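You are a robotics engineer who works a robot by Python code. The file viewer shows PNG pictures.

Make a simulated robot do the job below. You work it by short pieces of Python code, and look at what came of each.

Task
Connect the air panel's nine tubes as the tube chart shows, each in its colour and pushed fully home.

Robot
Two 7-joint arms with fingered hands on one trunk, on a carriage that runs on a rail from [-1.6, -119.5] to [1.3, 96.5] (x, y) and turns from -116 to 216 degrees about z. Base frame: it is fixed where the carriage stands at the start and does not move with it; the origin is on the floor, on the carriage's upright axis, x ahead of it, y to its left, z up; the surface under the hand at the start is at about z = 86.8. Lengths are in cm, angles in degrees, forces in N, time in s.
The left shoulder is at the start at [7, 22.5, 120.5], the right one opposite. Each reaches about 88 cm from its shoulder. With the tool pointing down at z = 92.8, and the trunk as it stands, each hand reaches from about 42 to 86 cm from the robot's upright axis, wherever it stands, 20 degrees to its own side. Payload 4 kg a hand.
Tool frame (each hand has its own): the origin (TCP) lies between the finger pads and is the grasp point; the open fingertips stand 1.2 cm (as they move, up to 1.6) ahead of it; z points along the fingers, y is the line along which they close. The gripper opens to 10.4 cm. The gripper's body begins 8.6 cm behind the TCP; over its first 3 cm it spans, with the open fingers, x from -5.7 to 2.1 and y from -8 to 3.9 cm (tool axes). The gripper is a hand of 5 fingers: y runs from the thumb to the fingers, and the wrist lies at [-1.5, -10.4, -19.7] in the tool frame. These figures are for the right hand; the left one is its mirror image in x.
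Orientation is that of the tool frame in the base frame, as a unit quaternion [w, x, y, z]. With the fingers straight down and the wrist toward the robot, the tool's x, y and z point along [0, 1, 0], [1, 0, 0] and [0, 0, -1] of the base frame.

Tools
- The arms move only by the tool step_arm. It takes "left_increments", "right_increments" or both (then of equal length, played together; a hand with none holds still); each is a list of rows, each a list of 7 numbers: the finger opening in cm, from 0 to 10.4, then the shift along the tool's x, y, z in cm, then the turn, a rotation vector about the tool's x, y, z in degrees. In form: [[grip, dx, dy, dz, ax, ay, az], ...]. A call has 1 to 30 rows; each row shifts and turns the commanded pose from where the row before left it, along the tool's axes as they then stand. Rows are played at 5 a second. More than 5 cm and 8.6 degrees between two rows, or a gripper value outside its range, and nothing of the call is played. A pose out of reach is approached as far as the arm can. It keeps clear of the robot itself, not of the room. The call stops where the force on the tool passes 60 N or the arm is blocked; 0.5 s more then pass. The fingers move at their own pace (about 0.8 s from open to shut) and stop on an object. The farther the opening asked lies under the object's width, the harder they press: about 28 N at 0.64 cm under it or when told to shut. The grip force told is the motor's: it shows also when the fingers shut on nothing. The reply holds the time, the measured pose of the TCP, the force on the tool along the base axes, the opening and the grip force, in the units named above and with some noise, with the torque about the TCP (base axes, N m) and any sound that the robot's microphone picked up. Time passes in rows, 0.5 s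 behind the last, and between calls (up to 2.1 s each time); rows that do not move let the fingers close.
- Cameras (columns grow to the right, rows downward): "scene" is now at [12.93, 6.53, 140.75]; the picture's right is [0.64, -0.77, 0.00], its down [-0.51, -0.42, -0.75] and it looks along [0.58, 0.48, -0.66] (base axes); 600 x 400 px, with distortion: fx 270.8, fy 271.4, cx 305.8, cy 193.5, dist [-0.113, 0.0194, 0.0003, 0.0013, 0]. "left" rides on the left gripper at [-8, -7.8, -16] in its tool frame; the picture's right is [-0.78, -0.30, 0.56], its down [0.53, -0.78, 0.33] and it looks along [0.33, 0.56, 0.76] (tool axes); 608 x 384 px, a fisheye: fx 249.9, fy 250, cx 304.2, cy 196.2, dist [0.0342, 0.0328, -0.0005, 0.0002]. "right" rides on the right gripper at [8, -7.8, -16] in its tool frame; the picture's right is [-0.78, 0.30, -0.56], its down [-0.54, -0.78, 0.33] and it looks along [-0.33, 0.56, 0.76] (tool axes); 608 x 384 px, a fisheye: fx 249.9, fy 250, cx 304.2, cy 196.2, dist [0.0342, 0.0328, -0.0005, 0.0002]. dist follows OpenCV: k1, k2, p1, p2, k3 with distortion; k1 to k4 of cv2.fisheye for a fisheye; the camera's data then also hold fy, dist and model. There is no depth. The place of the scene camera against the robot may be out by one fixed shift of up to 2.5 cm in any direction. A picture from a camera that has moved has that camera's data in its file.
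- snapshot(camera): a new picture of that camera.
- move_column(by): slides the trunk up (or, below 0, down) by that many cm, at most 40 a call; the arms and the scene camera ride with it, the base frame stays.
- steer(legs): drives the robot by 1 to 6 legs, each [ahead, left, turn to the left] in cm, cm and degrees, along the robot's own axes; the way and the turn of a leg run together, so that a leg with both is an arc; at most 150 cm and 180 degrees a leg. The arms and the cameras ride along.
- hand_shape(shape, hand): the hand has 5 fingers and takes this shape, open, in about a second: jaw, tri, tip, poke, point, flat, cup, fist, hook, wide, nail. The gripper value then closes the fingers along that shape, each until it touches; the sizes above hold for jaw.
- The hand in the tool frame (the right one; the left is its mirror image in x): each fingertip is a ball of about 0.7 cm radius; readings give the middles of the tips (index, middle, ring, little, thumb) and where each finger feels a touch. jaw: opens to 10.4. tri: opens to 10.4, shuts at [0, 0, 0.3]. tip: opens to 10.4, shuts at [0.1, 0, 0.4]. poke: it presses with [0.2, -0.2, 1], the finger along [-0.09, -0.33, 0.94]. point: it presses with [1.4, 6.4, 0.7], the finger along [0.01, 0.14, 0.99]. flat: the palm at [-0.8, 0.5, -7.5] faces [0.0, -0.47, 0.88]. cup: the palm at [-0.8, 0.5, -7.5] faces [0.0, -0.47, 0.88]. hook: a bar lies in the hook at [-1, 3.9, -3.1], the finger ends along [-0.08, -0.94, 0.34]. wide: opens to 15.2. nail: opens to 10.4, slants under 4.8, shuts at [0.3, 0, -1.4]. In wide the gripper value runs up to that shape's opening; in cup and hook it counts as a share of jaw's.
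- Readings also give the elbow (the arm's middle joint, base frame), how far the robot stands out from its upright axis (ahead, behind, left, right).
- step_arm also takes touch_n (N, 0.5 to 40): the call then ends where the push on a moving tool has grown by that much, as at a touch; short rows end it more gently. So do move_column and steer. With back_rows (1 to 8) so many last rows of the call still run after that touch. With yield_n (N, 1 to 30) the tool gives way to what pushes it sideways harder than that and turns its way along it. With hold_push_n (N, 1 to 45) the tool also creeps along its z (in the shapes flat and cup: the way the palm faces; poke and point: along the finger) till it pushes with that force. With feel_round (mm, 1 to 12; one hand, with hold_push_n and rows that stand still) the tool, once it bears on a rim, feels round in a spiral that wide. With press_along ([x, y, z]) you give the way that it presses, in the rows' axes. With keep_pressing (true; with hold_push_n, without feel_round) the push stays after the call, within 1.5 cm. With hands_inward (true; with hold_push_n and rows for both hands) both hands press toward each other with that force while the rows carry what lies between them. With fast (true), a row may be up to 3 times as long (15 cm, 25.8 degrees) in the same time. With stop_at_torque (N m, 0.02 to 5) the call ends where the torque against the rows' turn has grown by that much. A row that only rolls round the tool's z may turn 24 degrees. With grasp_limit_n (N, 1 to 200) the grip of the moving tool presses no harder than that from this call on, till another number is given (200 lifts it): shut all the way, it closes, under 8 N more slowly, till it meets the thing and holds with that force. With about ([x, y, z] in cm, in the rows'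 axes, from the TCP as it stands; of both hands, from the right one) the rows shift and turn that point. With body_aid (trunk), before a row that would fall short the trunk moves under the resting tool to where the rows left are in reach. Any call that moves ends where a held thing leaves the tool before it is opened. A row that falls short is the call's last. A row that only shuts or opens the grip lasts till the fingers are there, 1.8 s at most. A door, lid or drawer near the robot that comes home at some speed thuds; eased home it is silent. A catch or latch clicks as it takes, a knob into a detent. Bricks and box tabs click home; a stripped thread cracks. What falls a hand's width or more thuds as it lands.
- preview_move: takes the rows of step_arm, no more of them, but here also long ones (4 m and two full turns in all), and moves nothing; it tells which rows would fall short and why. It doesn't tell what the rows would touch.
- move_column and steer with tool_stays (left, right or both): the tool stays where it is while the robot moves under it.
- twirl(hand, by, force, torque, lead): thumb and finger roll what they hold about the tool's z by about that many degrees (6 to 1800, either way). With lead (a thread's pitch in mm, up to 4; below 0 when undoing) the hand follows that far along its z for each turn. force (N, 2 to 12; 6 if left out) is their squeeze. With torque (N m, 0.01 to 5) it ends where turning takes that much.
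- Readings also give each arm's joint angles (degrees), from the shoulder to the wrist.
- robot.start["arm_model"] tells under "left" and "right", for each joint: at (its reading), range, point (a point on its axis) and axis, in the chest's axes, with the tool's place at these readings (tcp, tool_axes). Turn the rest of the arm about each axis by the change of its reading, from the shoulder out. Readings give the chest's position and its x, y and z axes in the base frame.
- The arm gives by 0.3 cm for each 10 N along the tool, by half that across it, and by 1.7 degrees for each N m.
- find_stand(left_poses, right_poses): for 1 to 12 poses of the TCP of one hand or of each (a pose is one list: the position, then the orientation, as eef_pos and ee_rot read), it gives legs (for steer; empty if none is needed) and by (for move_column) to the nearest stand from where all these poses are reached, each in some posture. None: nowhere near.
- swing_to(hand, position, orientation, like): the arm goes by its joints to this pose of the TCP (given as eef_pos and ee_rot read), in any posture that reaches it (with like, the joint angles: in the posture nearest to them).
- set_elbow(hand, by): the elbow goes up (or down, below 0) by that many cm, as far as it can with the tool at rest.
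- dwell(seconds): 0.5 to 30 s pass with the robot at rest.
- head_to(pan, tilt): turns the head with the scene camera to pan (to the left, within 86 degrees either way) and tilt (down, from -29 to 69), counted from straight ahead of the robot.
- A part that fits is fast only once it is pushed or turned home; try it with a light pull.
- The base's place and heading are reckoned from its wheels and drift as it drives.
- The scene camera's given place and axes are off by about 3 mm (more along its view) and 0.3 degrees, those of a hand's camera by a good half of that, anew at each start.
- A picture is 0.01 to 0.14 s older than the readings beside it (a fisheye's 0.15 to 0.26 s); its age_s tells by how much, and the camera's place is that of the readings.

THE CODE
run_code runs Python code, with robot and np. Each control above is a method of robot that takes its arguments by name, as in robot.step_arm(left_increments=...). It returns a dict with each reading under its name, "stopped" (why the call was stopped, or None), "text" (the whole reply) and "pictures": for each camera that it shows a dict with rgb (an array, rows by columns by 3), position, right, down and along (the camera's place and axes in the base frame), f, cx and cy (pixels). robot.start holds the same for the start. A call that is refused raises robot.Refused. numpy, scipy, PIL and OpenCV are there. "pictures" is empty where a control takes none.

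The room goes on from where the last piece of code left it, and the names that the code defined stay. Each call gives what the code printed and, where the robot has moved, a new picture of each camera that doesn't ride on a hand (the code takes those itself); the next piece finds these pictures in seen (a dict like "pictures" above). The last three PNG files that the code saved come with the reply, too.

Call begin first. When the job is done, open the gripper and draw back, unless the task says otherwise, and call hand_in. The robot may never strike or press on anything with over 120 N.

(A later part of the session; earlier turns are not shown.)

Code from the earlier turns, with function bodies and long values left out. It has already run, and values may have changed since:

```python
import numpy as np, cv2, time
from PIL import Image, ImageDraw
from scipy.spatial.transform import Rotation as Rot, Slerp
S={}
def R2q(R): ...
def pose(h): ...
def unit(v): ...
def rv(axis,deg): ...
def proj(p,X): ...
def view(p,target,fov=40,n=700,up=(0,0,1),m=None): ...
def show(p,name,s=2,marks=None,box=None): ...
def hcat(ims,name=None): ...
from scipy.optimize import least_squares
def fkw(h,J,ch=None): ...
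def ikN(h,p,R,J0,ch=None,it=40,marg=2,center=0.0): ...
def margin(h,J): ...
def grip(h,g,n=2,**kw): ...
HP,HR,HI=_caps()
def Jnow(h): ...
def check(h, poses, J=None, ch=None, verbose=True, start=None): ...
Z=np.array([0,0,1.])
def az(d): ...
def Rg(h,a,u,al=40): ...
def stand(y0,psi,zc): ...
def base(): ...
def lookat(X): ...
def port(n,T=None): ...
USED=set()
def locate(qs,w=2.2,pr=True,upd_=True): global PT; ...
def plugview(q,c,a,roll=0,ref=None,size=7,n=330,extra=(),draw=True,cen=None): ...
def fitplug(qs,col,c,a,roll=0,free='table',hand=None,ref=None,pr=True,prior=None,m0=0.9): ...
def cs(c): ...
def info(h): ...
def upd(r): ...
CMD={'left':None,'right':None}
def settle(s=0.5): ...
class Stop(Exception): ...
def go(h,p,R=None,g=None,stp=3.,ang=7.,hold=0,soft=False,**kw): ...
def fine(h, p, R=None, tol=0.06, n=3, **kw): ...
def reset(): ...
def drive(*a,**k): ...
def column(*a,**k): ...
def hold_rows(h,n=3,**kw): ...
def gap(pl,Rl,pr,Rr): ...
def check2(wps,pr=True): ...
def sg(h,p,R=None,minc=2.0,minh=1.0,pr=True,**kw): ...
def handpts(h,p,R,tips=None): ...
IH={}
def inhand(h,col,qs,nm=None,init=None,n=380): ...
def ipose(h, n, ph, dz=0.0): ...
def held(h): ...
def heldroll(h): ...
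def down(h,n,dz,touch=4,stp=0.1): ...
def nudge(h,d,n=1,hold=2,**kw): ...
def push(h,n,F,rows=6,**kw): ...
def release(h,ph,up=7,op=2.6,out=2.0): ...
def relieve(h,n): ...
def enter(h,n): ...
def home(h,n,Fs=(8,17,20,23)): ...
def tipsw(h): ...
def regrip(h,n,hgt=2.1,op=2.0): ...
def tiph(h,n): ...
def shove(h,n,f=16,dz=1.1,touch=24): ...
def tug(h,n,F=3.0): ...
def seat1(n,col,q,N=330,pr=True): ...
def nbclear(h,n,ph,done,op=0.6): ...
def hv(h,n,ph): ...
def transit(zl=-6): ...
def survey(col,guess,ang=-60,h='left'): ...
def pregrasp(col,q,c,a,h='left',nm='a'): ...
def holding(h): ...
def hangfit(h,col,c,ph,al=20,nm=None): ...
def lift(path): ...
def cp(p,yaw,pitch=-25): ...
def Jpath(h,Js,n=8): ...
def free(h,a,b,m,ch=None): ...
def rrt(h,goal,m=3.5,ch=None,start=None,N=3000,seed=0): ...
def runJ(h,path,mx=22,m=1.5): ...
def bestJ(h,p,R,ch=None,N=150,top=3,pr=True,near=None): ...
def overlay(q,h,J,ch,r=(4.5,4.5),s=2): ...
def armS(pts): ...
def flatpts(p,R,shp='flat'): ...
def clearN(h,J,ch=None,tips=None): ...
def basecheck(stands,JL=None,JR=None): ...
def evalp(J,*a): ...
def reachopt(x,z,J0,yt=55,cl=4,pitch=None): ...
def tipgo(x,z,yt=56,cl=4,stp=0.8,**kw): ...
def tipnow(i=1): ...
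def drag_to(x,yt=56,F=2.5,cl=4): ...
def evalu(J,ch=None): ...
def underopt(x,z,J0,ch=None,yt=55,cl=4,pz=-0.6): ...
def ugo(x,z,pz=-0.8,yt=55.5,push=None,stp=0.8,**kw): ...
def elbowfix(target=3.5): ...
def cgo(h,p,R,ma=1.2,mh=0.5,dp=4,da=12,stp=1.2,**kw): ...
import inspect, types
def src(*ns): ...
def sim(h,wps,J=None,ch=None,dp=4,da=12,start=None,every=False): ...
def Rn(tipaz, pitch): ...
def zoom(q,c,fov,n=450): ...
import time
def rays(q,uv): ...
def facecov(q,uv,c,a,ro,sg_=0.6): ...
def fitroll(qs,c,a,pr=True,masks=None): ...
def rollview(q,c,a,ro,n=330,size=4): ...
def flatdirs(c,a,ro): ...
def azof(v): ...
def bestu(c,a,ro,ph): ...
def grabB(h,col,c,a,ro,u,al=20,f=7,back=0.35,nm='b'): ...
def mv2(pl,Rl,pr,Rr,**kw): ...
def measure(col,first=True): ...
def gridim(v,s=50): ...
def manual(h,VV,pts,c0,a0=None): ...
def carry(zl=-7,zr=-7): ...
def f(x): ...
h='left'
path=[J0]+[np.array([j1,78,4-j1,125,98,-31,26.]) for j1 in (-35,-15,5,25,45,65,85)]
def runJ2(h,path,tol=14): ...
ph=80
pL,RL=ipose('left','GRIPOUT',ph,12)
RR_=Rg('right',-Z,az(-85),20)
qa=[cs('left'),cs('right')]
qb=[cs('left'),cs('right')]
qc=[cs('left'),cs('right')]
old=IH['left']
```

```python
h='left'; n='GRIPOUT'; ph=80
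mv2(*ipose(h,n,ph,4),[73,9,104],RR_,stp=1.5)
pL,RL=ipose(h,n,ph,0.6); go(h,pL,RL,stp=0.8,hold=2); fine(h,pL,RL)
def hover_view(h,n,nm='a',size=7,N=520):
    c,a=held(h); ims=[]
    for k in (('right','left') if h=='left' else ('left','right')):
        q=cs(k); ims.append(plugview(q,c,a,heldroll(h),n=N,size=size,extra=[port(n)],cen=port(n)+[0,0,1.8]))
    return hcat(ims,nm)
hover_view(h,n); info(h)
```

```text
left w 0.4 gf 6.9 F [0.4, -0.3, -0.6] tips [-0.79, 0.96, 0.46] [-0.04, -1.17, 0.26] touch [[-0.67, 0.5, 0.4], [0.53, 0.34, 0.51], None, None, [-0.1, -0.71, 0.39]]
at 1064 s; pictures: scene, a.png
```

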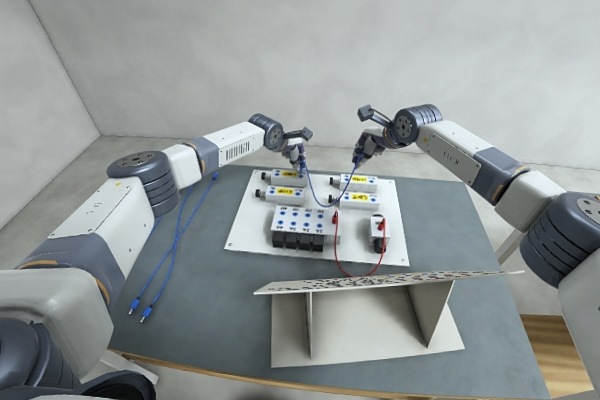

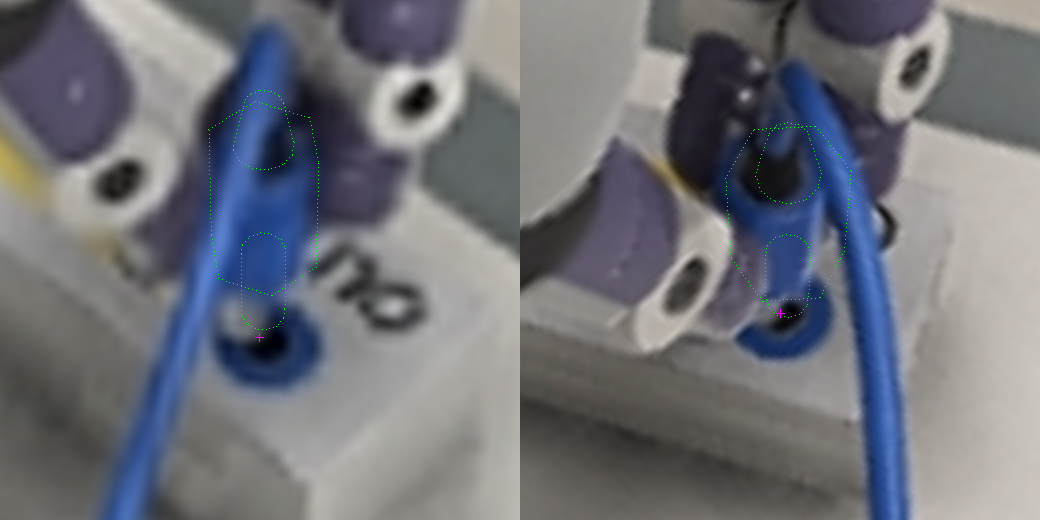

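```python
def pv(q,cen_,size=5,N=600): return view(q,np.array(cen_,float),np.degrees(size/np.linalg.norm(np.array(cen_)-q['position'])),N)
def gridim(v,s=50,marks=()):
    im=show(v,None,1); a_=np.asarray(im).astype(np.float32); a_=255*(a_/255)**0.8; im=Image.fromarray(a_.astype(np.uint8)); d=ImageDraw.Draw(im)
    for k in range(0,im.width,s): d.line([(k,0),(k,6)],fill=(255,0,0)); d.text((k+2,6),str(k),fill=(255,0,0)); d.line([(0,k),(6,k)],fill=(255,0,0)); d.text((8,k),str(k),fill=(255,0,0))
    for X,colr in marks:
        u,w=proj(v,X); d.line([(u-4,w),(u+4,w)],fill=colr); d.line([(u,w-4),(u,w+4)],fill=colr)
    return im
q1=cs('right')
Rv=Rg('right',-Z,az(-75),45); print(check2([(pose('left'),(np.array([79,10,101.]),Rv))]))
```

```text
gap 12.0 dist 17 | l err 0.0 m 47 arm 13.4 hand 2.4 [ 71  32 -80  49  73 -40  27] | r err 7.5 m 1 arm -1.3 hand 8.9 [  67   -3  -41   29 -110   47 -171]
False
at 1064 s; pictures: none, as the robot has not moved
```

```python
def campose(h,p,R):
    s=1 if h=='left' else -1
    return p+R@np.array([-8*s,-7.8,-16]),R@unit([-.78,-.30*s,.56*s]),R@unit([.53*s,-.78,.33]),R@unit([.33*s,.56,.76])
def viewposes(oh,X,other=None,top=6,zmin=98,azs=None,N=1500,seed=0,dmax=30):
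    rs=np.random.RandomState(seed); s=1 if oh=='left' else -1; hh='left' if oh=='right' else 'right'; other=pose(hh) if other is None else other; out=[]; J0=Jnow(oh)
    for i in range(N):
        t=s*rs.uniform(35,165); d=rs.uniform(10,dmax); p=X+d*az(t); p[2]=rs.uniform(zmin,zmin+8); ph=s*rs.uniform(50,130); al=rs.uniform(10,70); R=Rg(oh,-Z,az(ph),al)
        cp_,ri,dn,alg=campose(oh,p,R); v=X-cp_; D=np.linalg.norm(v); v=v/D; th=np.arccos(v@alg); e=np.array([v@ri,v@dn]); uv=np.array([304,196])+250*th*e/np.linalg.norm(e)
        if not(25<uv[1]<360) or th>1.0 or (uv[0]<345 if oh=='left' else uv[0]>263): continue
        el=np.degrees(np.arcsin(-v[2])); dz=abs((azof(-v)-t+180)%360-180)
        if dz<14 or el>48: continue
        if azs is not None and not azs[0]<azof(-v)<azs[1]: continue
        out.append((D+0.3*el,p,R,ph,al,D,el,azof(-v),dz))
    out.sort(key=lambda o:o[0]); res=[]
    for o in out:
        J,e,_=ikN(oh,o[1],o[2],J0,it=20); ca,chh=[v[0] for v in clearN(oh,J[0])]
        if e[0]>0.05 or margin(oh,J[0])<10 or ca<4 or chh<5: continue
        g=gap(*other,o[1],o[2]) if oh=='right' else gap(o[1],o[2],*other)
        if g<4: continue
        res.append(o); print('  ',np.round(o[1]),'ph %.0f al %.0f D %.0f el %.0f az %.0f dz %.0f'%o[3:],'arm %.1f gap %.1f'%(ca,g),np.round(J[0]))
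        if len(res)>=top: break
    return [(o[1],o[2]) for o in res]
VP=viewposes('right',port('GRIPOUT'),N=6000)
```

```text
[63. 14. 98.] ph -113 al 11 D 35 el 46 az -170 dz 22 arm 5.4 gap 10.3 [  83.    3. -101.   76. -133.   68.  -80.]
   [65. 17. 98.] ph -102 al 15 D 35 el 47 az -171 dz 20 arm 5.4 gap 7.1 [  83.    2. -101.   71. -130.   56.  -91.]
   [63. 12. 98.] ph -115 al 12 D 36 el 46 az -166 dz 21 arm 5.4 gap 11.7 [  84.    6. -101.   80. -134.   69.  -78.]
   [76. -1. 98.] ph -122 al 20 D 35 el 47 az -118 dz 16 arm 4.4 gap 14.4 [  81.    6.  -97.   46. -122.   46.  -99.]
   [61. 20. 99.] ph -128 al 11 D 35 el 47 az 173 dz 22 arm 5.7 gap 8.6 [  83.   -9. -100.   71. -133.   82.  -64.]
   [64.  8. 99.] ph -116 al 15 D 36 el 45 az -154 dz 19 arm 4.6 gap 12.8 [  83.   13. -100.   82. -135.   64.  -78.]
at 1064 s; pictures: none, as the robot has not moved
```

```python
h='left'; n='GRIPOUT'
sg('right',[75,2,100],Rg('right',-Z,az(-118),22),stp=1.5); settle(); q2=cs('right'); q3=cs('left')
c,a=held(h); cen_=port(n)+1.0*Z
VV=[pv(q,cen_,5,560) for q in (q1,q2,q3)]
hcat([gridim(v,marks=[(c+2.5*a,(0,255,0)),(port(n),(255,0,255))]) for v in VV],'a'); info(h)
```

```text
right at [ 75.    1.9 100. ] arm clr 4.0 chart marg 30 [  82.    8.  -94.   52. -124.   48.  -99.]
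  left w 0.4 gf 7.0 F [-0.5, -0.3, -0.8] tips [-0.79, 0.96, 0.46] [-0.04, -1.17, 0.26] touch [[-0.66, 0.5, 0.46], [0.51, 0.23, 0.56], None, None, [-0.16, -0.75, 0.45]]
at 1066 s; pictures: scene, a.png
```

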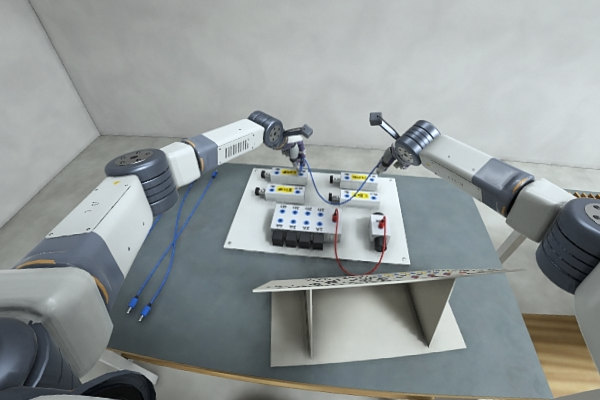

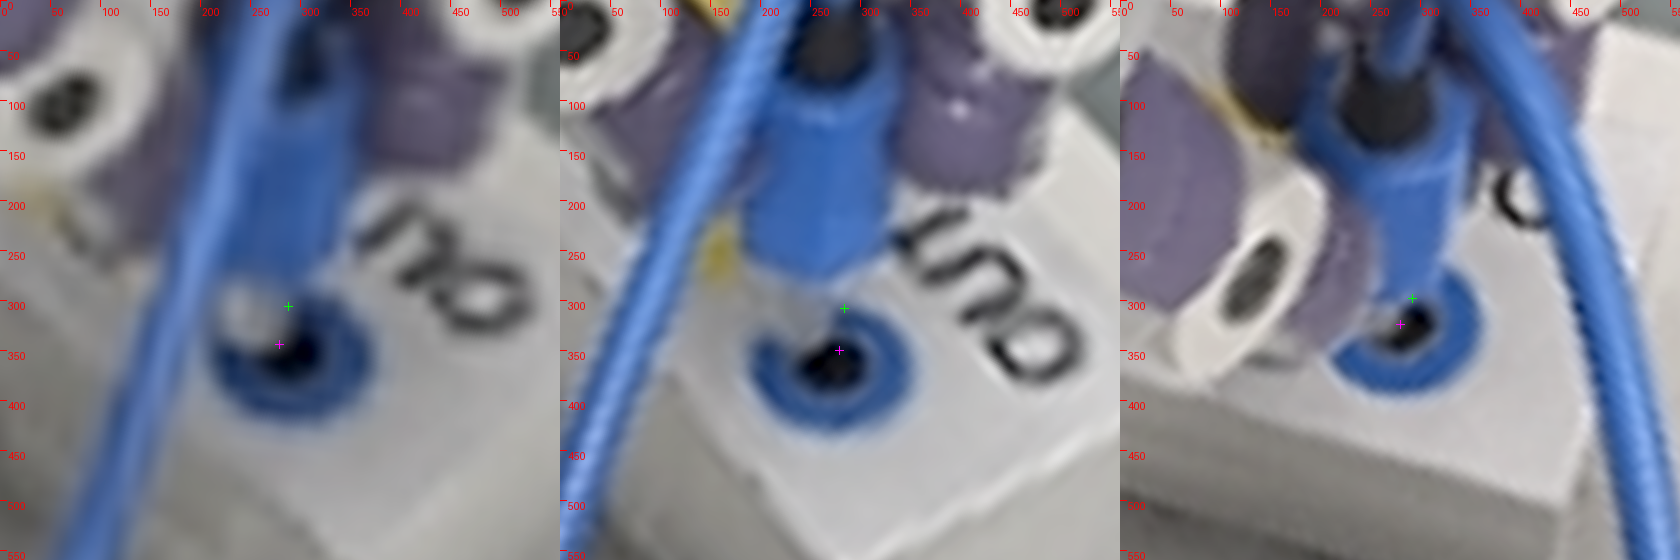

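```python
def fixtip(h,n,VV,tips,ports,boots={},sz=0.15):
    c0,a0=held(h); P=port(n); off={i:np.array(ports[i])-proj(VV[i],P) for i in ports}; t0=c0+2.5*a0; b0=c0-1.1*a0
    def f(x):
        t=t0+x[:3]; b=b0+x[3:]; r=[]
        for i,uv in tips.items(): r+=list((proj(VV[i],t)+off[i]-uv)/5)
        for i,uv in boots.items(): r+=list((proj(VV[i],b)+off[i]-uv)/7)
        return np.r_[r,x[2]/sz,x[:2]/1.0,x[3:]/0.3,(np.linalg.norm(t-b)-3.6)/0.02]
    s=least_squares(f,np.zeros(6)); t=t0+s.x[:3]; b=b0+s.x[3:]; a=unit(t-b); c=t-2.5*a; p,R=pose(h)
    IH[h]=(R.T@(c-p),R.T@a,IH[h][2]); print('  tip moved',s.x[:3].round(2),'boot',s.x[3:].round(2),'tip-port',(t-P).round(2),'tilt',a[:2].round(2),'res',np.round(s.fun[:2*len(tips)+2*len(boots)],1).tolist())
def hover(h,n,ph,dz=0.5):
    p,R=ipose(h,n,ph,dz); go(h,p,R,stp=0.6,ang=4,hold=2); fine(h,p,R)
def hv2(h,n,nm='a',extra=(),size=5):
    global VV
    oh='left' if h=='right' else 'right'; c,a=held(h); VV=[pv(q,port(n)+1.1*Z,size,560) for q in [cs(oh),cs(h)]+list(extra)]
    hcat([gridim(v,marks=[(c+2.5*a,(0,255,0)),(c-1.1*a,(0,255,0)),(port(n),(255,0,255))]) for v in VV],nm); info(h)
fixtip(h,n,VV,{0:(250,322),1:(243,325),2:(258,318)},{0:(291,356),1:(272,364),2:(282,325)},{1:(270,55),2:(268,112)})
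hover(h,n,80,0.35); hv2(h,n)
```

```text
tip moved [-0.21  0.32 -0.19] boot [ 0.01  0.18 -0.2 ] tip-port [-0.24  0.18  0.57] tilt [-0.06  0.04] res [1.6, 0.5, -0.9, -0.4, -0.6, 0.0, -0.5, -1.1, 1.0, 0.4]
  left w 0.45 gf 7.2 F [0.3, -0.4, -0.2] tips [-0.9, 0.97, 0.38] [-0.04, -1.17, 0.26] touch [[-0.68, 0.5, 0.24], [0.57, 0.29, 0.69], None, None, [-0.08, -0.73, 0.29]]
at 1069 s; pictures: scene, a.png
```

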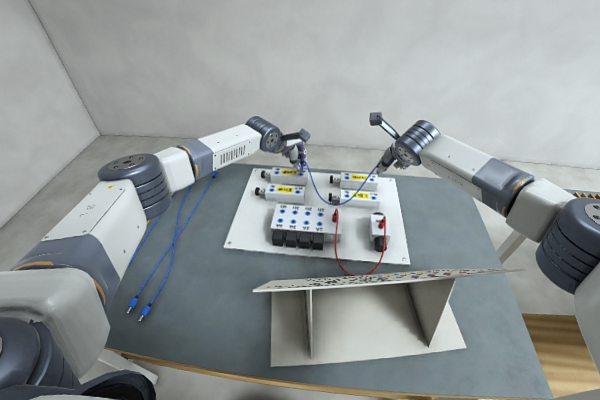

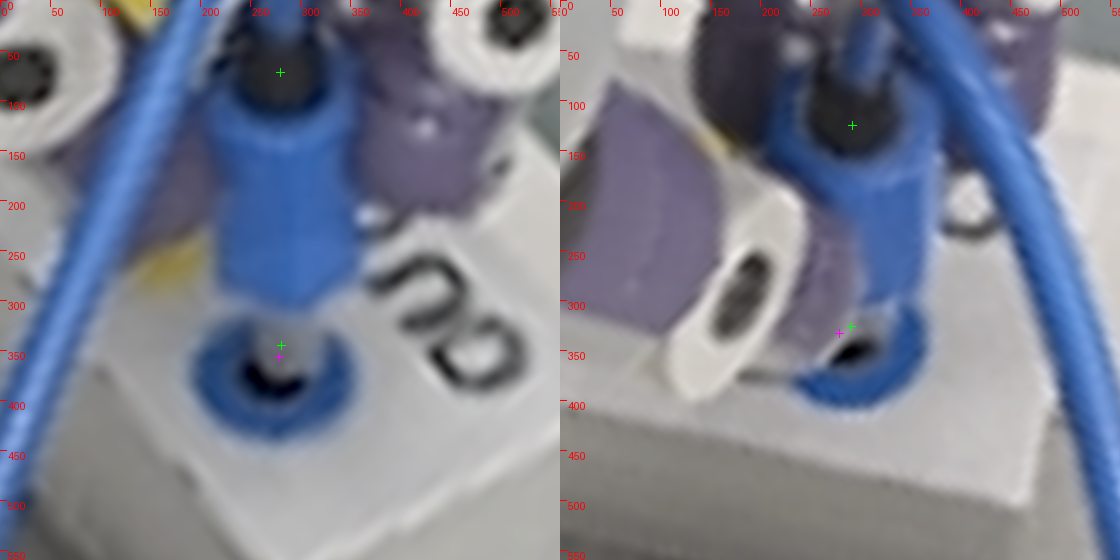

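```python
c,a=held(h); print(c+2.5*a-port(n),[proj(v,port(n)).round() for v in VV],[proj(v,c+2.5*a).round() for v in VV])
fixtip(h,n,VV,{0:(285,347),1:(310,325)},{0:(273,374),1:(293,350)},{0:(279,82),1:(293,118)})
hover(h,n,80,0.3); enter(h,n); hv2(h,n)
```

```text
[-0.07 -0.13  0.35] [array([280., 357.]), array([280., 334.])] [array([282., 345.]), array([292., 326.])]
  tip moved [0.16 0.02 0.04] boot [0.12 0.1  0.04] tip-port [ 0.09 -0.11  0.39] tilt [ 0.01 -0.02] res [0.5, 0.6, -0.7, 0.1, 0.0, -1.3, 0.6, 0.9]
STOP stopped in row 10 (left hand): the force on the tool changed by as much as was asked; the commanded pose now lies on the row's line, as far along as the tool got
  depth 0.38 F [0.7, 2.0, 0.2] w 0.37 gf 7.0
  left w 0.37 gf 7.0 F [0.7, 2.0, 0.2] tips [-0.94, 0.99, 0.53] [-0.04, -1.17, 0.26] touch [[-0.72, 0.51, 0.31], [0.41, 0.31, 0.99], None, None, [-0.18, -0.69, 0.37]]
at 1075 s; pictures: scene, a.png
```

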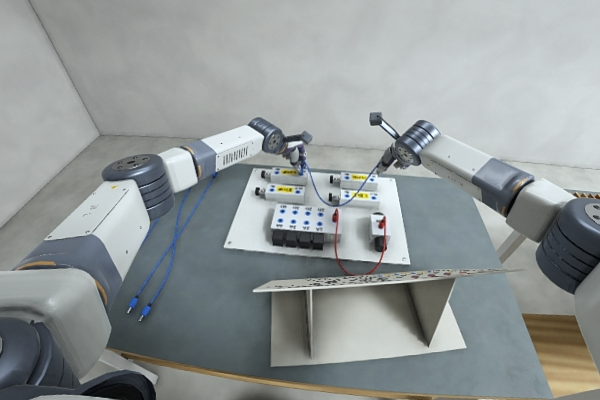

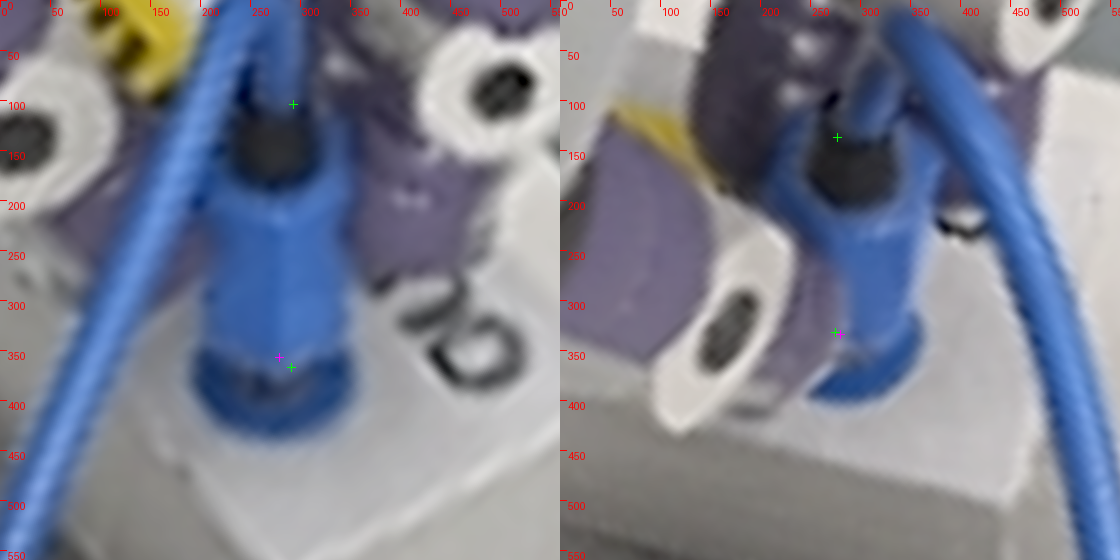

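```python
def press(h,n,f=16,dz=1.3,more=3):
    relieve(h,n); ok=shove(h,n,f,dz)
    for i in range(more):
        if ok or S[h+'_ft_force'][2]>23 or tiph(h,n)<0.9: break
        r=nudge(h,[0,0,-0.25],hold=1); ok='snap' in r['text']; print('  more: tips %.2f'%tiph(h,n),'F',S[h+'_ft_force'],'w',S[h+'_grip_width'])
    hold_rows(h,1,grasp_limit_n=7) if not ok else None
    return ok
nudge(h,[0.02,0.08,0],hold=2); print(S['left_ft_force'],tiph(h,n))
ok=press(h,n); print(ok); hv2(h,n)
```

```text
[1.6, 0.9, 0.0] 2.4883333202429725
  shove: tips 2.49 -> 2.02 F [0.7, 1.9, 8.4] w 0.33 gf 15.8
  more: tips 1.95 F [1.4, 2.8, 9.2] w 0.37
SOUND: heard: snap
  more: tips 1.48 F [1.0, 1.9, 8.4] w 0.39
True
  left w 0.39 gf 16.3 F [1.0, 1.9, 8.4] tips [-0.86, 1.02, 0.41] [-0.07, -1.11, 0.27] touch [[-0.8, 0.59, 0.27], [0.41, 0.29, 0.99], None, None, [-0.16, -0.54, 0.34]]
at 1079 s; pictures: scene, a.png
```

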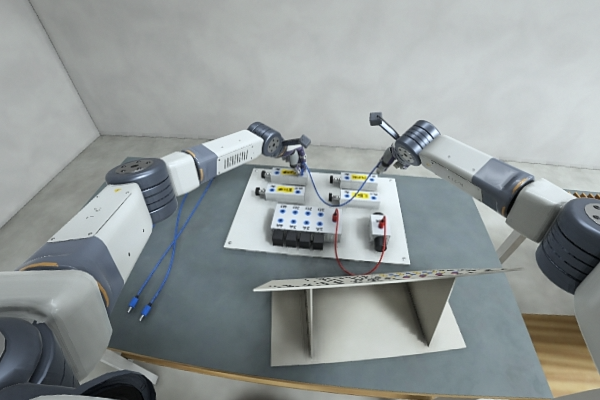

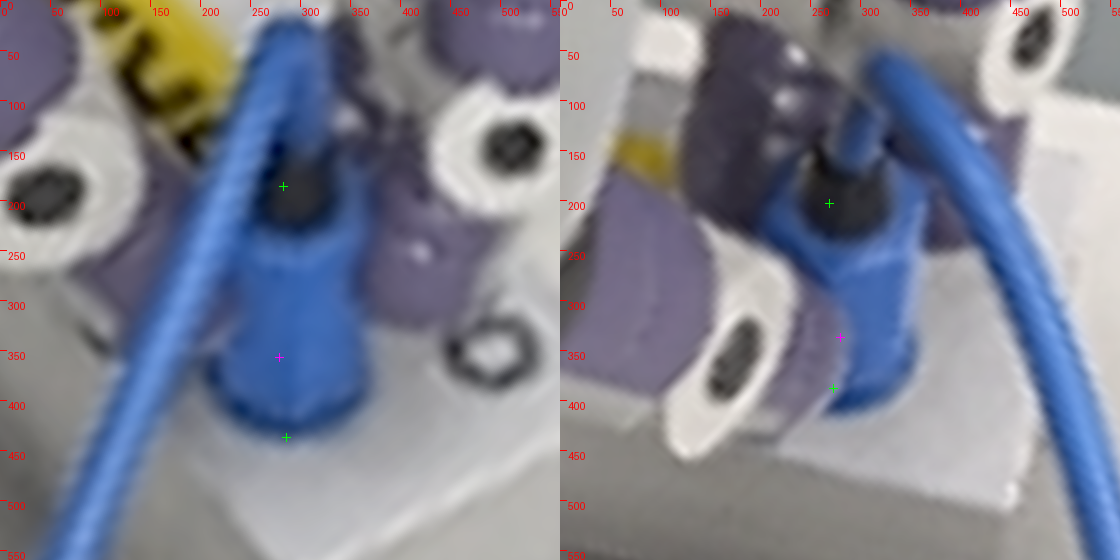

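```python
def finish(h,n,ph):
    nudge(h,[0,0,-0.18],hold=1); print('  end F',S[h+'_ft_force'],'tips %.2f'%tiph(h,n))
    fz=S[h+'_ft_force'][2]; nudge(h,[0,0,min(0.45,max(fz,0)/40)],hold=0); hold_rows(h,1,grasp_limit_n=7)
    release(h,ph); USED.add(n)
finish(h,n,80)
print(port('P'),port('AIR'))
for ph in (-30,-45,-60,-75,-90,-105):
    print(ph,nbclear('right','1A',ph,['P']))
for stn in ((18,-14,128),(18,-14,136),(10,10,136),(4,28,136)):
    print(stn)
    for ph in (-45,-70,-95):
        pp,RR=ipose('right','1A',ph,-1.4); bestJ('right',pp,RR,ch=stand(*stn),top=1,N=60)
```

```text
end F [0.5, 2.7, 10.4] tips 1.51
  off by [-0.14 -0.08 -0.65] 0.0 [68.8, 33.7, -78.7, 51.6, 70.2, -36.3, 28.6]
[62.76 14.15 90.74] [61.29  1.76 91.14]
-30 (np.float64(1.7050777992367634), np.float64(0.8117767856138807))
-45 (np.float64(1.482991584195559), np.float64(-0.03379298084261595))
-60 (np.float64(1.495593851699874), np.float64(-0.19484576245284768))
-75 (np.float64(1.3759420293724658), np.float64(-0.32641122324810445))
-90 (np.float64(1.009004242461038), np.float64(-0.06132154874675688))
-105 (np.float64(0.7939718668179635), np.float64(-0.22757279487982218))
(18, -14, 128)
    [  93.   -3. -130.   68.  104.  -15.   11.] arm 7.3 hand -0.1 marg 17
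    [  96.   -7. -132.   74.   57.  -28.   82.] arm 7.7 hand -0.1 marg 15
    [  95.  -13. -130.   72.   58.  -48.  102.] arm 7.4 hand -0.1 marg 10
(18, -14, 136)
    [  86.  -10. -142.   58.  -40.    7.  159.] arm 9.4 hand -0.1 marg 5
    [  84.   -9. -132.   64.   48.  -26.   83.] arm 7.7 hand -0.1 marg 14
    [  78.  -11. -123.   62.   44.  -50.   97.] arm 6.1 hand -0.1 marg 12
(10, 10, 136)
    [  79.   21. -118.   79. -136.   25. -120.] arm 10.0 hand -0.1 marg 28
    [  76.   18. -115.   82.   31.  -47.   90.] arm 8.9 hand -0.1 marg 32
    [  73.   12. -110.   78.   33.  -67.  106.] arm 7.8 hand -0.1 marg 35
(4, 28, 136)
    [  73.   40. -110.   90.   31.  -34.   71.] arm 11.3 hand -0.1 marg 37
    [  68.   36. -104.   91.   25.  -58.   93.] arm 8.9 hand -0.1 marg 43
    [ 65.  28. -98.  86.  27. -77. 109.] arm 7.5 hand -0.1 marg 38
at 1087 s; pictures: scene
```

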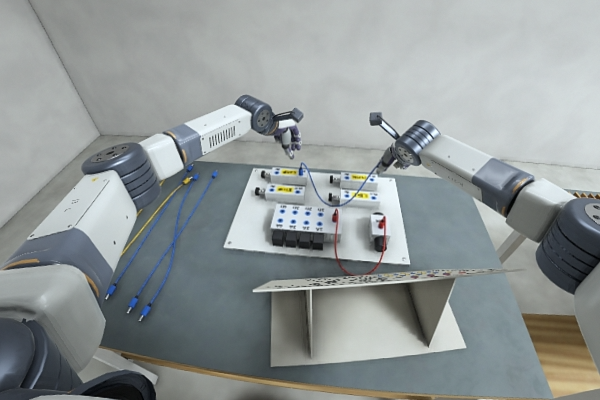

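```python
sg('left',[70,36,118],Rg('left',-Z,az(80),20))
sg('right',[70,12,110],Rg('right',-Z,az(-75),15),stp=1.5)
def drive_stay(y0,psi,who):
    b=base(); tr=np.array([0.0134,1.0]); tr/=np.linalg.norm(tr)
    drive(y0,psi,tool_stays=who); reset()
def simstay(h,stands):
    p,R=pose(h); J=Jnow(h)
    for A,B in zip(stands[:-1],stands[1:]):
        mn=[99,99,0]
        for t in np.linspace(0,1,8)[1:]:
            ch=stand(*(np.array(A)*(1-t)+np.array(B)*t)); Jn,e,_=ikN(h,p,R,J,ch=ch,it=15); J=Jn[0]; mn=[min(mn[0],clearN(h,J,ch)[0][0]),min(mn[1],margin(h,J)),max(mn[2],e[0])]
        print(B,'arm %.1f marg %.0f err %.2f'%tuple(mn),np.round(J))
simstay('right',[(17.8,-13.7,128),(17.8,-13.7,136),(4,28,136)])
print(basecheck([(17.8,-13.7,128),(17.8,-13.7,136),(4,28,136)]))
import dis,io
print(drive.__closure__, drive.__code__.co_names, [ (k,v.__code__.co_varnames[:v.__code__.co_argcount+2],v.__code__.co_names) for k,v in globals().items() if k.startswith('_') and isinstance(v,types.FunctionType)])
```

```text
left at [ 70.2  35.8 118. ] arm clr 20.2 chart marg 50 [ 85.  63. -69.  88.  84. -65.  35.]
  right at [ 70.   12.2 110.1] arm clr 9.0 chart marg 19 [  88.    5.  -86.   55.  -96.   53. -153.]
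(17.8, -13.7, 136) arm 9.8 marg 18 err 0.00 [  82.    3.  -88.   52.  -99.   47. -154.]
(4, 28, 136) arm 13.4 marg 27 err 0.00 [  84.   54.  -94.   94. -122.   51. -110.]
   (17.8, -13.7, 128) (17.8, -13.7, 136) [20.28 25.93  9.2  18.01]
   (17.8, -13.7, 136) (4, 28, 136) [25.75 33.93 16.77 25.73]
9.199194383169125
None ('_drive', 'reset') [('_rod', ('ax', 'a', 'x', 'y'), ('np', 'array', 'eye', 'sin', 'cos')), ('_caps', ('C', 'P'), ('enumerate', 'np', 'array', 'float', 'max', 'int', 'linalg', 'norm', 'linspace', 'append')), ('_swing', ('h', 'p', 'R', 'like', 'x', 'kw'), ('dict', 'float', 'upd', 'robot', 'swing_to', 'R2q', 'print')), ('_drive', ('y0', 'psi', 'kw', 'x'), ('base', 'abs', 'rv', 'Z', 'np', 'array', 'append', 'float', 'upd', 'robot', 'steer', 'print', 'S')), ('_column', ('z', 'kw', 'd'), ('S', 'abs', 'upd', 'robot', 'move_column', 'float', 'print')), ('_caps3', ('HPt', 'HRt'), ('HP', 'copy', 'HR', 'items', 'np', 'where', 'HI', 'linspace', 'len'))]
at 1094 s; pictures: scene
```

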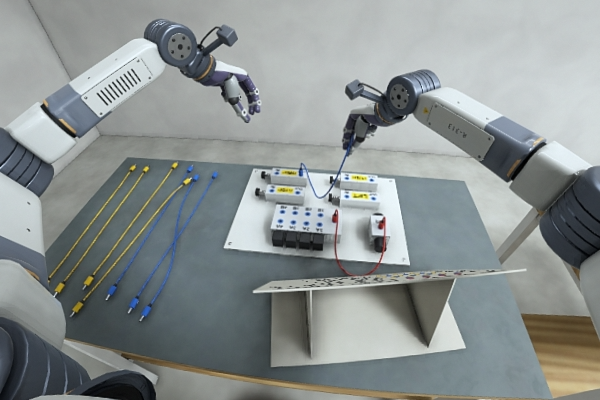

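```python
simstay('right',[(17.8,-13.7,136),(17.8,28,136),(4,28,136)])
column(136,tool_stays='right'); drive(17.8,28,tool_stays='right'); drive(4,28,tool_stays='right'); reset(); lookat([68,20,90])
print(pose('right')[0],Jnow('right'),pose('left')[0]); info('right')
ph=-45; pH=ipose('right','1A',ph,0.5); check('right',[ipose('right','1A',ph,14),pH])
VP=viewposes('left',port('1A'),other=pH,N=5000,zmin=96)
```

```text
(17.8, 28, 136) arm 13.3 marg 25 err 0.00 [  82.   74.  -93.  101. -114.   44. -125.]
(4, 28, 136) arm 16.4 marg 42 err 0.00 [  82.   54.  -92.   94. -122.   51. -110.]
base [ 0.21 17.65 27.8 ] chest [0.3, 17.94, 135.92]
base [-0.33  4.47 27.8 ] chest [0.17, 4.51, 135.85]
[ 70.07  11.88 109.93] [  78.1   54.6  -85.8   94.4 -123.6   53.7 -112.2] [ 40.66  63.99 125.89]
  right w 0.55 gf 5.2 F [-0.7, -0.1, 0.9] tips [0.76, 0.48, 0.27] [0.13, -0.96, 0.3] touch [[0.33, 0.62, 0.19], [-0.83, 0.87, 0.42], None, None, [-0.19, -0.35, 0.37]]
   [ 60.7  18.2 107.2] err 0.0 marg 34 arm 14.4 chart hand 15.3 manif [  79.   49.  -92.  104. -130.   52. -129.]
   [60.7 18.2 93.7] err 0.0 marg 19 arm 9.0 chart hand 1.8 manif [  65.   43.  -95.   92. -145.   40. -122.]
   [62. 30. 98.] ph 113 al 68 D 31 el 42 az 119 dz 33 arm 12.2 gap 7.2 [  72.   13. -124.   53.   69.   26.   99.]
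   [66. 33. 97.] ph 112 al 63 D 31 el 41 az 107 dz 33 arm 11.2 gap 10.3 [ 52.   3. -49.  27. 120. -35. -20.]
   [61. 28. 98.] ph 115 al 64 D 30 el 47 az 126 dz 34 arm 9.6 gap 5.5 [  65.   19. -103.   64.   68.    9.   82.]
   [59. 31. 98.] ph 123 al 62 D 31 el 43 az 131 dz 29 arm 8.1 gap 8.4 [ 44.  24. -70.  74.  34. -10.  90.]
   [61. 30. 99.] ph 117 al 68 D 31 el 43 az 124 dz 32 arm 10.6 gap 7.1 [  66.   20. -108.   63.   73.   16.   82.]
   [62. 32. 98.] ph 124 al 62 D 31 el 46 az 122 dz 36 arm 10.5 gap 8.6 [ 51.  21. -76.  65.  46.  -6.  84.]
at 1109 s; pictures: scene
```

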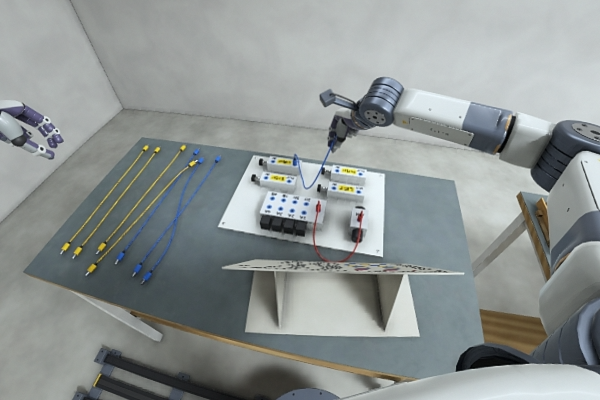

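```python
def freeview(oh,X,other,azr,top=4,N=2500,seed=0,elr=(22,45),Dr=(17,30),mg=5,zh=95.5,ch=None,J0=None,pr=True):
    rs=np.random.RandomState(seed); s=1 if oh=='left' else -1; J0=Jnow(oh) if J0 is None else J0; out=[]
    cl=np.array([-8*s,-7.8,-16]); alg=unit([.33*s,.56,.76]); ri=unit([-.78,-.30*s,.56*s]); ri=unit(ri-alg*(ri@alg)); dn=np.cross(alg,ri)
    for i in range(N):
        A=rs.uniform(*azr); el=rs.uniform(*elr); D=rs.uniform(*Dr); d=-(np.cos(np.radians(el))*az(A)+np.sin(np.radians(el))*Z); frm=X-D*d
        w=unit(alg+s*rs.uniform(0.3,1.1)*ri+rs.uniform(-0.45,0.45)*dn); R=rv(d,rs.uniform(0,360))@Rot.align_vectors([d],[w])[0].as_matrix(); p=frm-R@cl
        if R[2,2]>0.35: continue
        P=handpts(oh,p,R)
        if (P[:,2]-HR).min()<zh: continue
        out.append((D+0.2*el,p,R,A,el,D))
    out.sort(key=lambda o:o[0]); res=[]
    for o in out:
        if other is not None:
            g=gap(*other,o[1],o[2]) if oh=='right' else gap(o[1],o[2],*other)
            if g<mg: continue
        else: g=99
        J,e,_=ikN(oh,o[1],o[2],J0,ch=ch,it=20); ca,chh=[v[0] for v in clearN(oh,J[0],ch)]
        if e[0]>0.05 or margin(oh,J[0])<10 or ca<4.5 or chh<4 or np.abs(J[0]-J0).max()>100: continue
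        res.append((o[1],o[2]))
        if pr: print('  ',np.round(o[1]),'z',np.round(o[2][:,2],1),'az %.0f el %.0f D %.0f'%o[3:],'arm %.1f gap %.1f'%(ca,g),np.round(J[0]))
        if len(res)>=top: break
    return res
t0=time.time(); VA=freeview('left',port('1A')+Z,pH,(125,165)); print(); VB=freeview('left',port('1A')+Z,pH,(60,105)); print(time.time()-t0)
```

```text
[71. 29. 98.] z [ 0.7 -0.2 -0.7] az 130 el 36 D 18 arm 8.3 gap 6.7 [  66.   -5. -114.   21.   41.   33.   34.]
   [69. 28. 99.] z [ 0.7 -0.2 -0.7] az 139 el 37 D 19 arm 10.5 gap 5.7 [ 63.   5. -97.  40.  34.  23.  30.]
   [69. 25. 98.] z [ 0.6 -0.4 -0.7] az 142 el 44 D 19 arm 8.3 gap 5.2 [  62.    0. -101.   33.   40.   27.   44.]
   [65. 31. 99.] z [ 0.7 -0.  -0.7] az 141 el 26 D 22 arm 10.9 gap 5.5 [ 58.  16. -85.  59.  18.  11.  15.]

   [ 49.  19. 100.] z [-0.1 -1.  -0.2] az 89 el 39 D 20 arm 8.2 gap 5.7 [ 64.  -4. -77.  30. 110. -98. 110.]
   [ 51.  21. 102.] z [ 0.3 -1.   0.1] az 101 el 24 D 23 arm 12.4 gap 5.1 [ 56.   9. -71.  45. 126. -86. 117.]
   [51. 23. 99.] z [ 0.1 -0.9 -0.4] az 95 el 28 D 25 arm 9.4 gap 6.7 [  65.   -4.  -74.   25.  106. -101.  132.]
   [ 50.  24. 104.] z [ 0.3 -0.9  0.3] az 104 el 22 D 27 arm 15.2 gap 5.3 [ 54.  15. -69.  50. 134. -84. 112.]
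3.594144582748413
at 1109 s; pictures: none, as the robot has not moved
```

```python
h='right'; n='1A'; ph=-45
sg(h,*ipose(h,n,ph,13),stp=2); settle(); qa=[cs('right')]
pv_,Rv_=VA[3]; sg('left',pv_+[-6,14,14],Rv_,pr=False); sg('left',pv_+[-2,4,4],Rv_,pr=False); settle(); qa.append(cs('left'))
sg(h,*ipose(h,n,ph,5),stp=1.5); sg('left',pv_,Rv_,stp=1.5); settle(); qb=[cs('left'),cs('right')]
locate(qa+qb)
hover(h,n,ph,0.7); hv2(h,n)
```

```text
right at [ 60.6  18.2 106.3] arm clr 14.0 chart marg 33 [  77.   48.  -92.  104. -131.   52. -128.]
  right at [60.6 18.2 98.4] arm clr 11.0 chart marg 24 [  69.   46.  -93.   98. -140.   45. -125.]
  left at [65.  31.  99.2] arm clr 8.4 chart marg 34 [  43.   11.  -54.   59.  112.  -19. -106.]
panel [ 0.05  0.02 -0.03] 33 rms 0.131
  right w 0.55 gf 4.3 F [0.4, 0.2, -0.3] tips [0.76, 0.48, 0.27] [0.13, -0.96, 0.3] touch [[0.33, 0.63, 0.26], [-0.68, 0.76, 0.41], None, None, [-0.23, -0.32, 0.35]]
at 1127 s; pictures: scene, a.png
```

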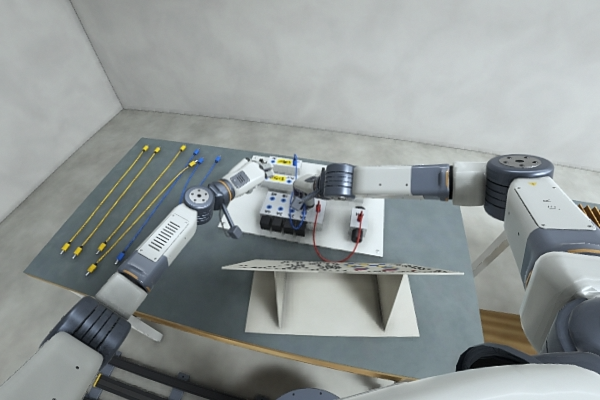

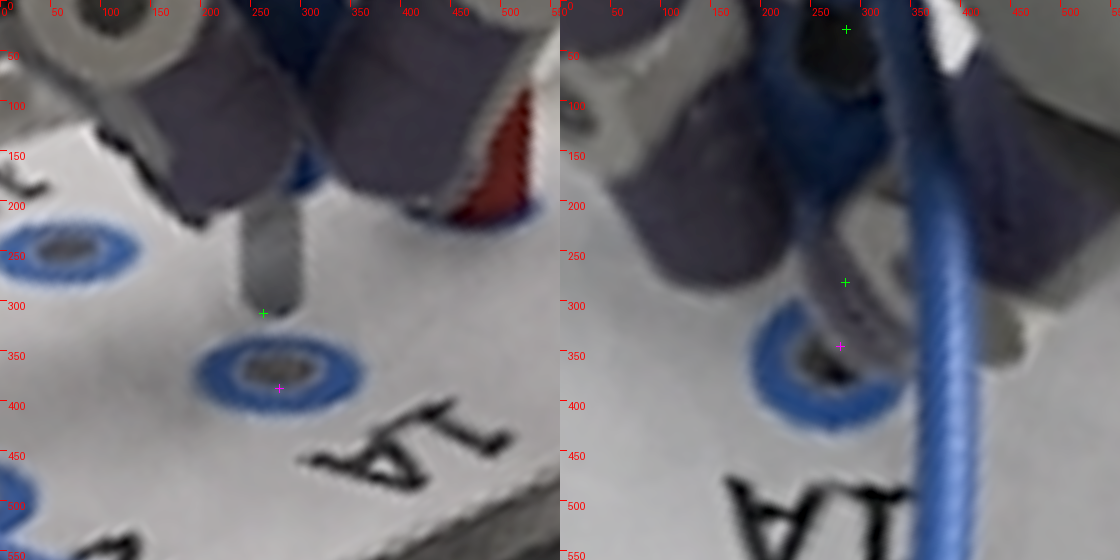

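```python
fixtip(h,n,VV,{0:(271,305)},{0:(279,373),1:(270,363)},{1:(277,55)})
hover(h,n,ph,0.3); enter(h,n); hv2(h,n); print(tiph(h,n))
```

```text
tip moved [-0.13  0.   -0.02] boot [-0.07 -0.01 -0.02] tip-port [ 0.16 -0.04  0.63] tilt [-0.01  0.  ] res [-0.0, -0.0, -0.0, -0.1]
STOP stopped in row 9 (right hand): the force on the tool changed by as much as was asked; the commanded pose now lies on the row's line, as far along as the tool got
  depth 0.06 F [-0.5, 0.5, 0.0] w 0.58 gf 2.8
  right w 0.58 gf 2.8 F [-0.5, 0.5, 0.0] tips [0.81, 0.5, 0.38] [0.11, -0.88, 0.22] touch [[0.19, 0.6, 0.17], [-0.68, 0.8, 0.4], None, None, [-0.24, -0.4, 0.25]]
2.043370799322787
at 1132 s; pictures: scene, a.png
```

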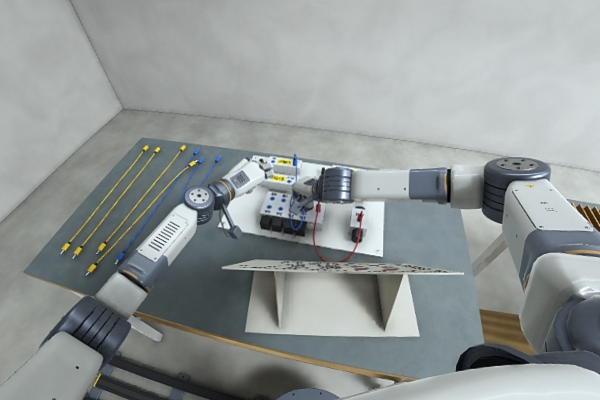

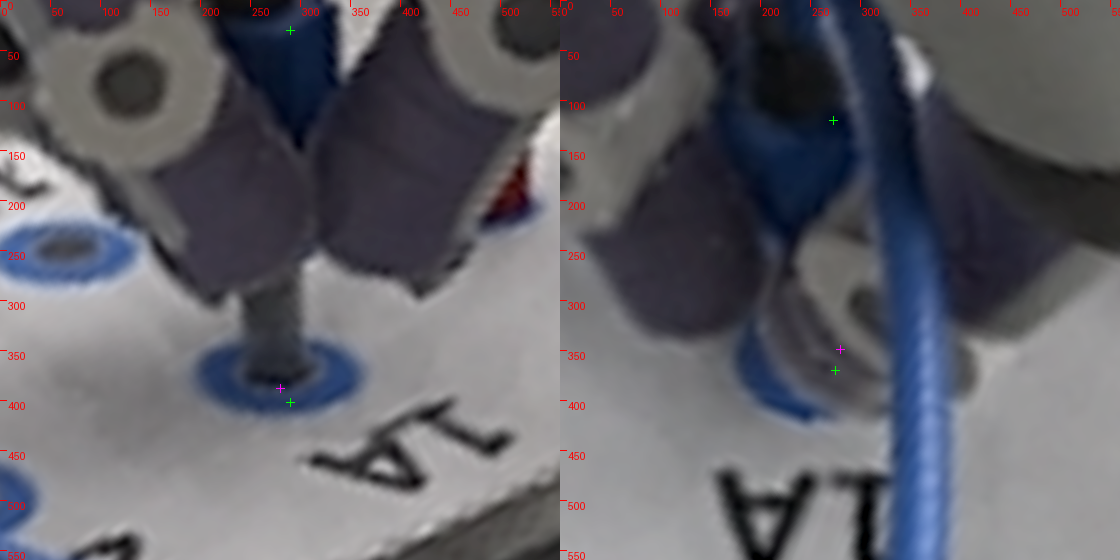

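```python
nudge(h,[0,0,0.12],hold=0); hold_rows(h,2,grasp_limit_n=11); info(h)
nudge(h,0.17*az(141)+0.05*az(-129),hold=2); reset()
q=cs('left'); v0=pv(q,port(n)+1.1*Z,5,560)
down(h,n,0.65,4.5); hv2(h,n,extra=[q]); print(tiph(h,n))
```

```text
right w 0.33 gf 7.9 F [-0.5, -1.2, 1.2] tips [0.76, 0.47, 0.3] [0.2, -0.82, 0.34] touch [None, [-0.59, 0.86, 0.47], None, None, [-0.17, -0.27, 0.3]]
  depth 0.28 F [1.9, -0.6, 1.5] w 0.23 gf 11.1
  right w 0.23 gf 11.1 F [1.9, -0.6, 1.5] tips [0.72, 0.34, 0.34] [0.19, -0.74, 0.26] touch [None, [-0.76, 0.95, 0.51], None, None, [-0.06, -0.32, 0.29]]
1.8241782176957173
at 1137 s; pictures: scene, a.png
```

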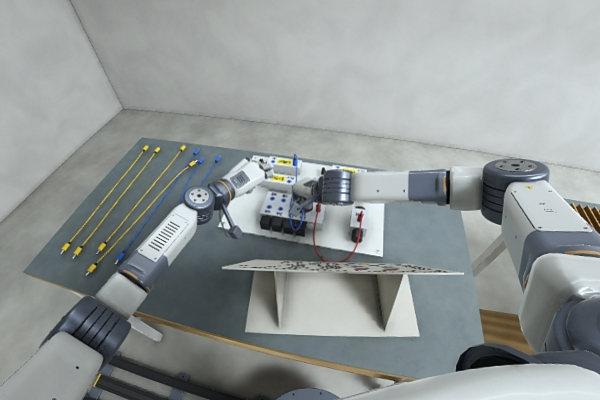

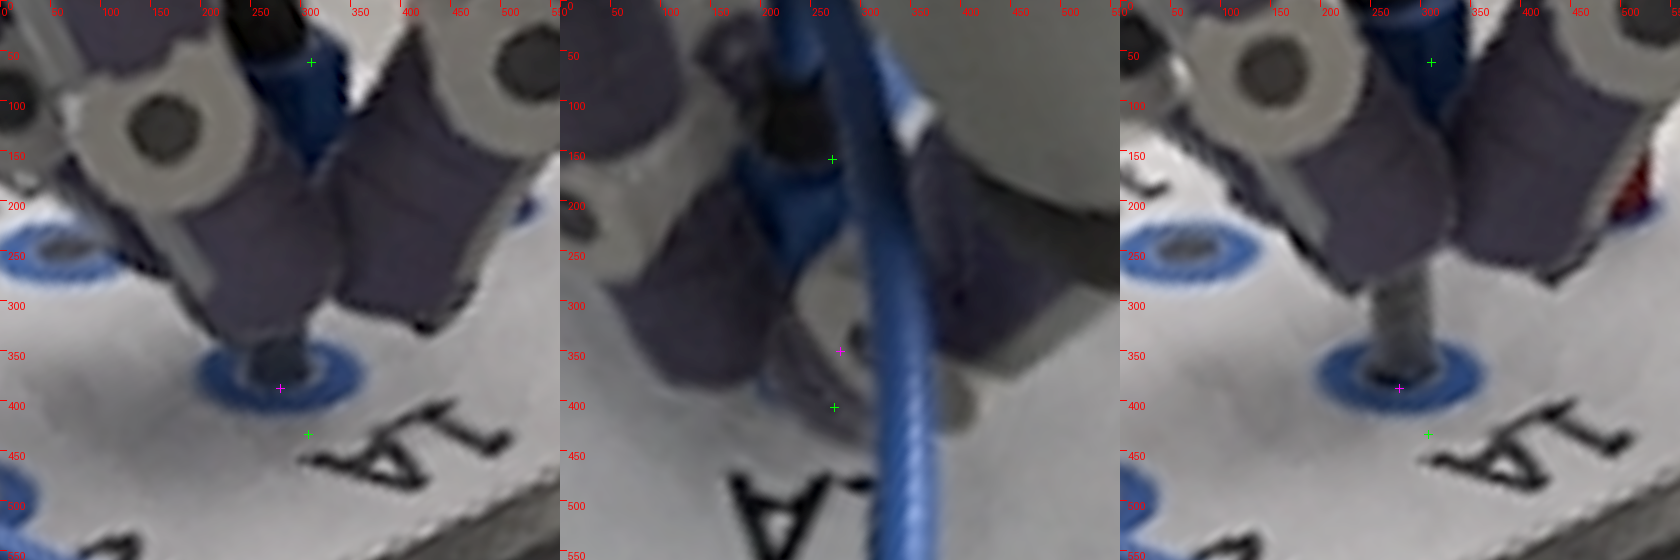

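```python
nudge(h,[0.06,-0.02,0],hold=0); reset()
down(h,n,0.55,6); hv2(h,n); print(tiph(h,n))
```

```text
depth 0.81 F [-0.9, -0.4, 4.1] w 0.27 gf 11.3
  right w 0.27 gf 11.3 F [-0.9, -0.4, 4.1] tips [0.81, 0.34, 0.18] [0.19, -0.74, 0.26] touch [None, [-0.7, 0.9, 0.31], None, None, [-0.05, -0.25, 0.28]]
1.3474809530727754
at 1140 s; pictures: scene, a.png
```

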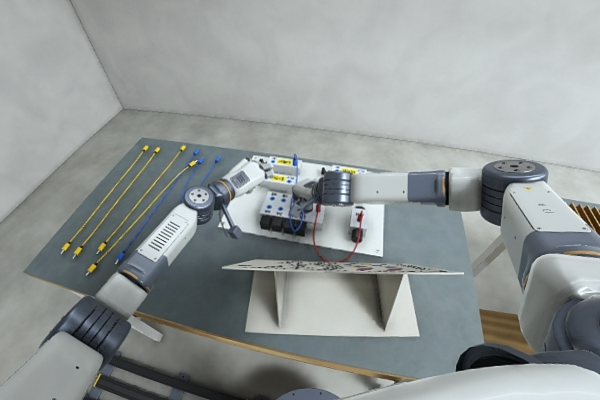

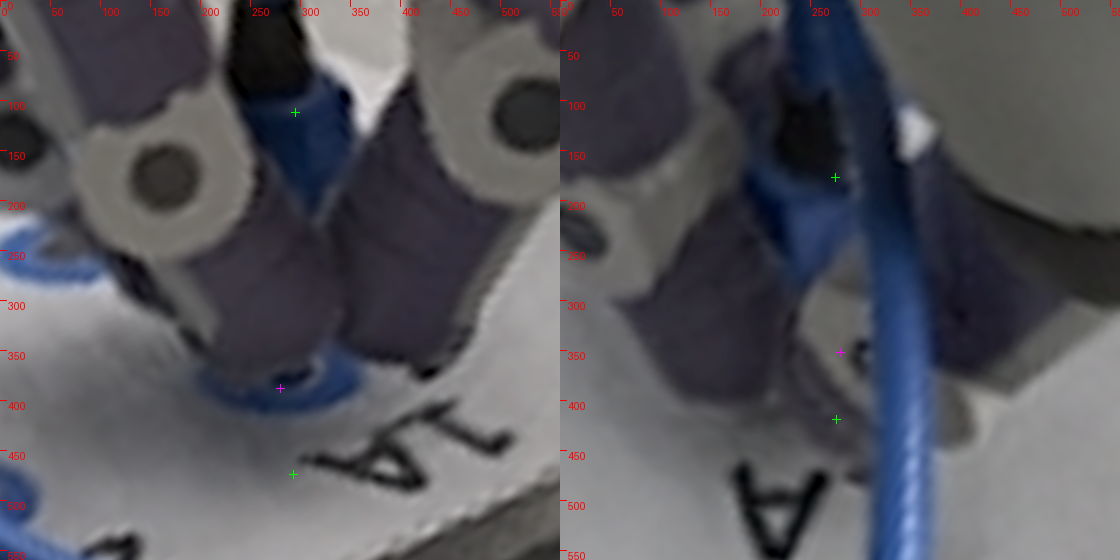

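```python
nudge(h,[0,0,0.1],hold=0); grip(h,2.6,2,grasp_limit_n=7); reset(); p,R=pose(h)
go(h,p+0.9*Z+0.5*az(ph),R,stp=0.4,touch_n=5,hold=2)
qs=[cs('left'),cs('right')]; c=port(n)+(1.1+0.68)*Z
c,a,ro=fitplug(qs[:1],'blue',c,-Z,free='all',prior=lambda cc,aa:np.r_[aa[:2]*4,(cc+aa*1.8-port(n))[:2]*8]); ro=fitroll(qs,c,a); print(c-port(n),ro,[round(azof(v)) for v in bestu(c,a,ro,ph)[:2]])
hcat([rollview(q,c,a,ro,size=5,n=400) for q in qs],'a')
```

```text
plug [61.34 17.99 92.43] a [-0.1   0.08 -0.99] az 139.4 el -82.7 roll -12 rms 0.161 dil [-0.85]
   view 0 n 352 best 48.0 contrast 1.31
   view 1 n 254 best 6.0 contrast 2.01
[ 0.17 -0.15  1.69] 6.0 [-66, -6]
at 1144 s; pictures: scene, a.png
```

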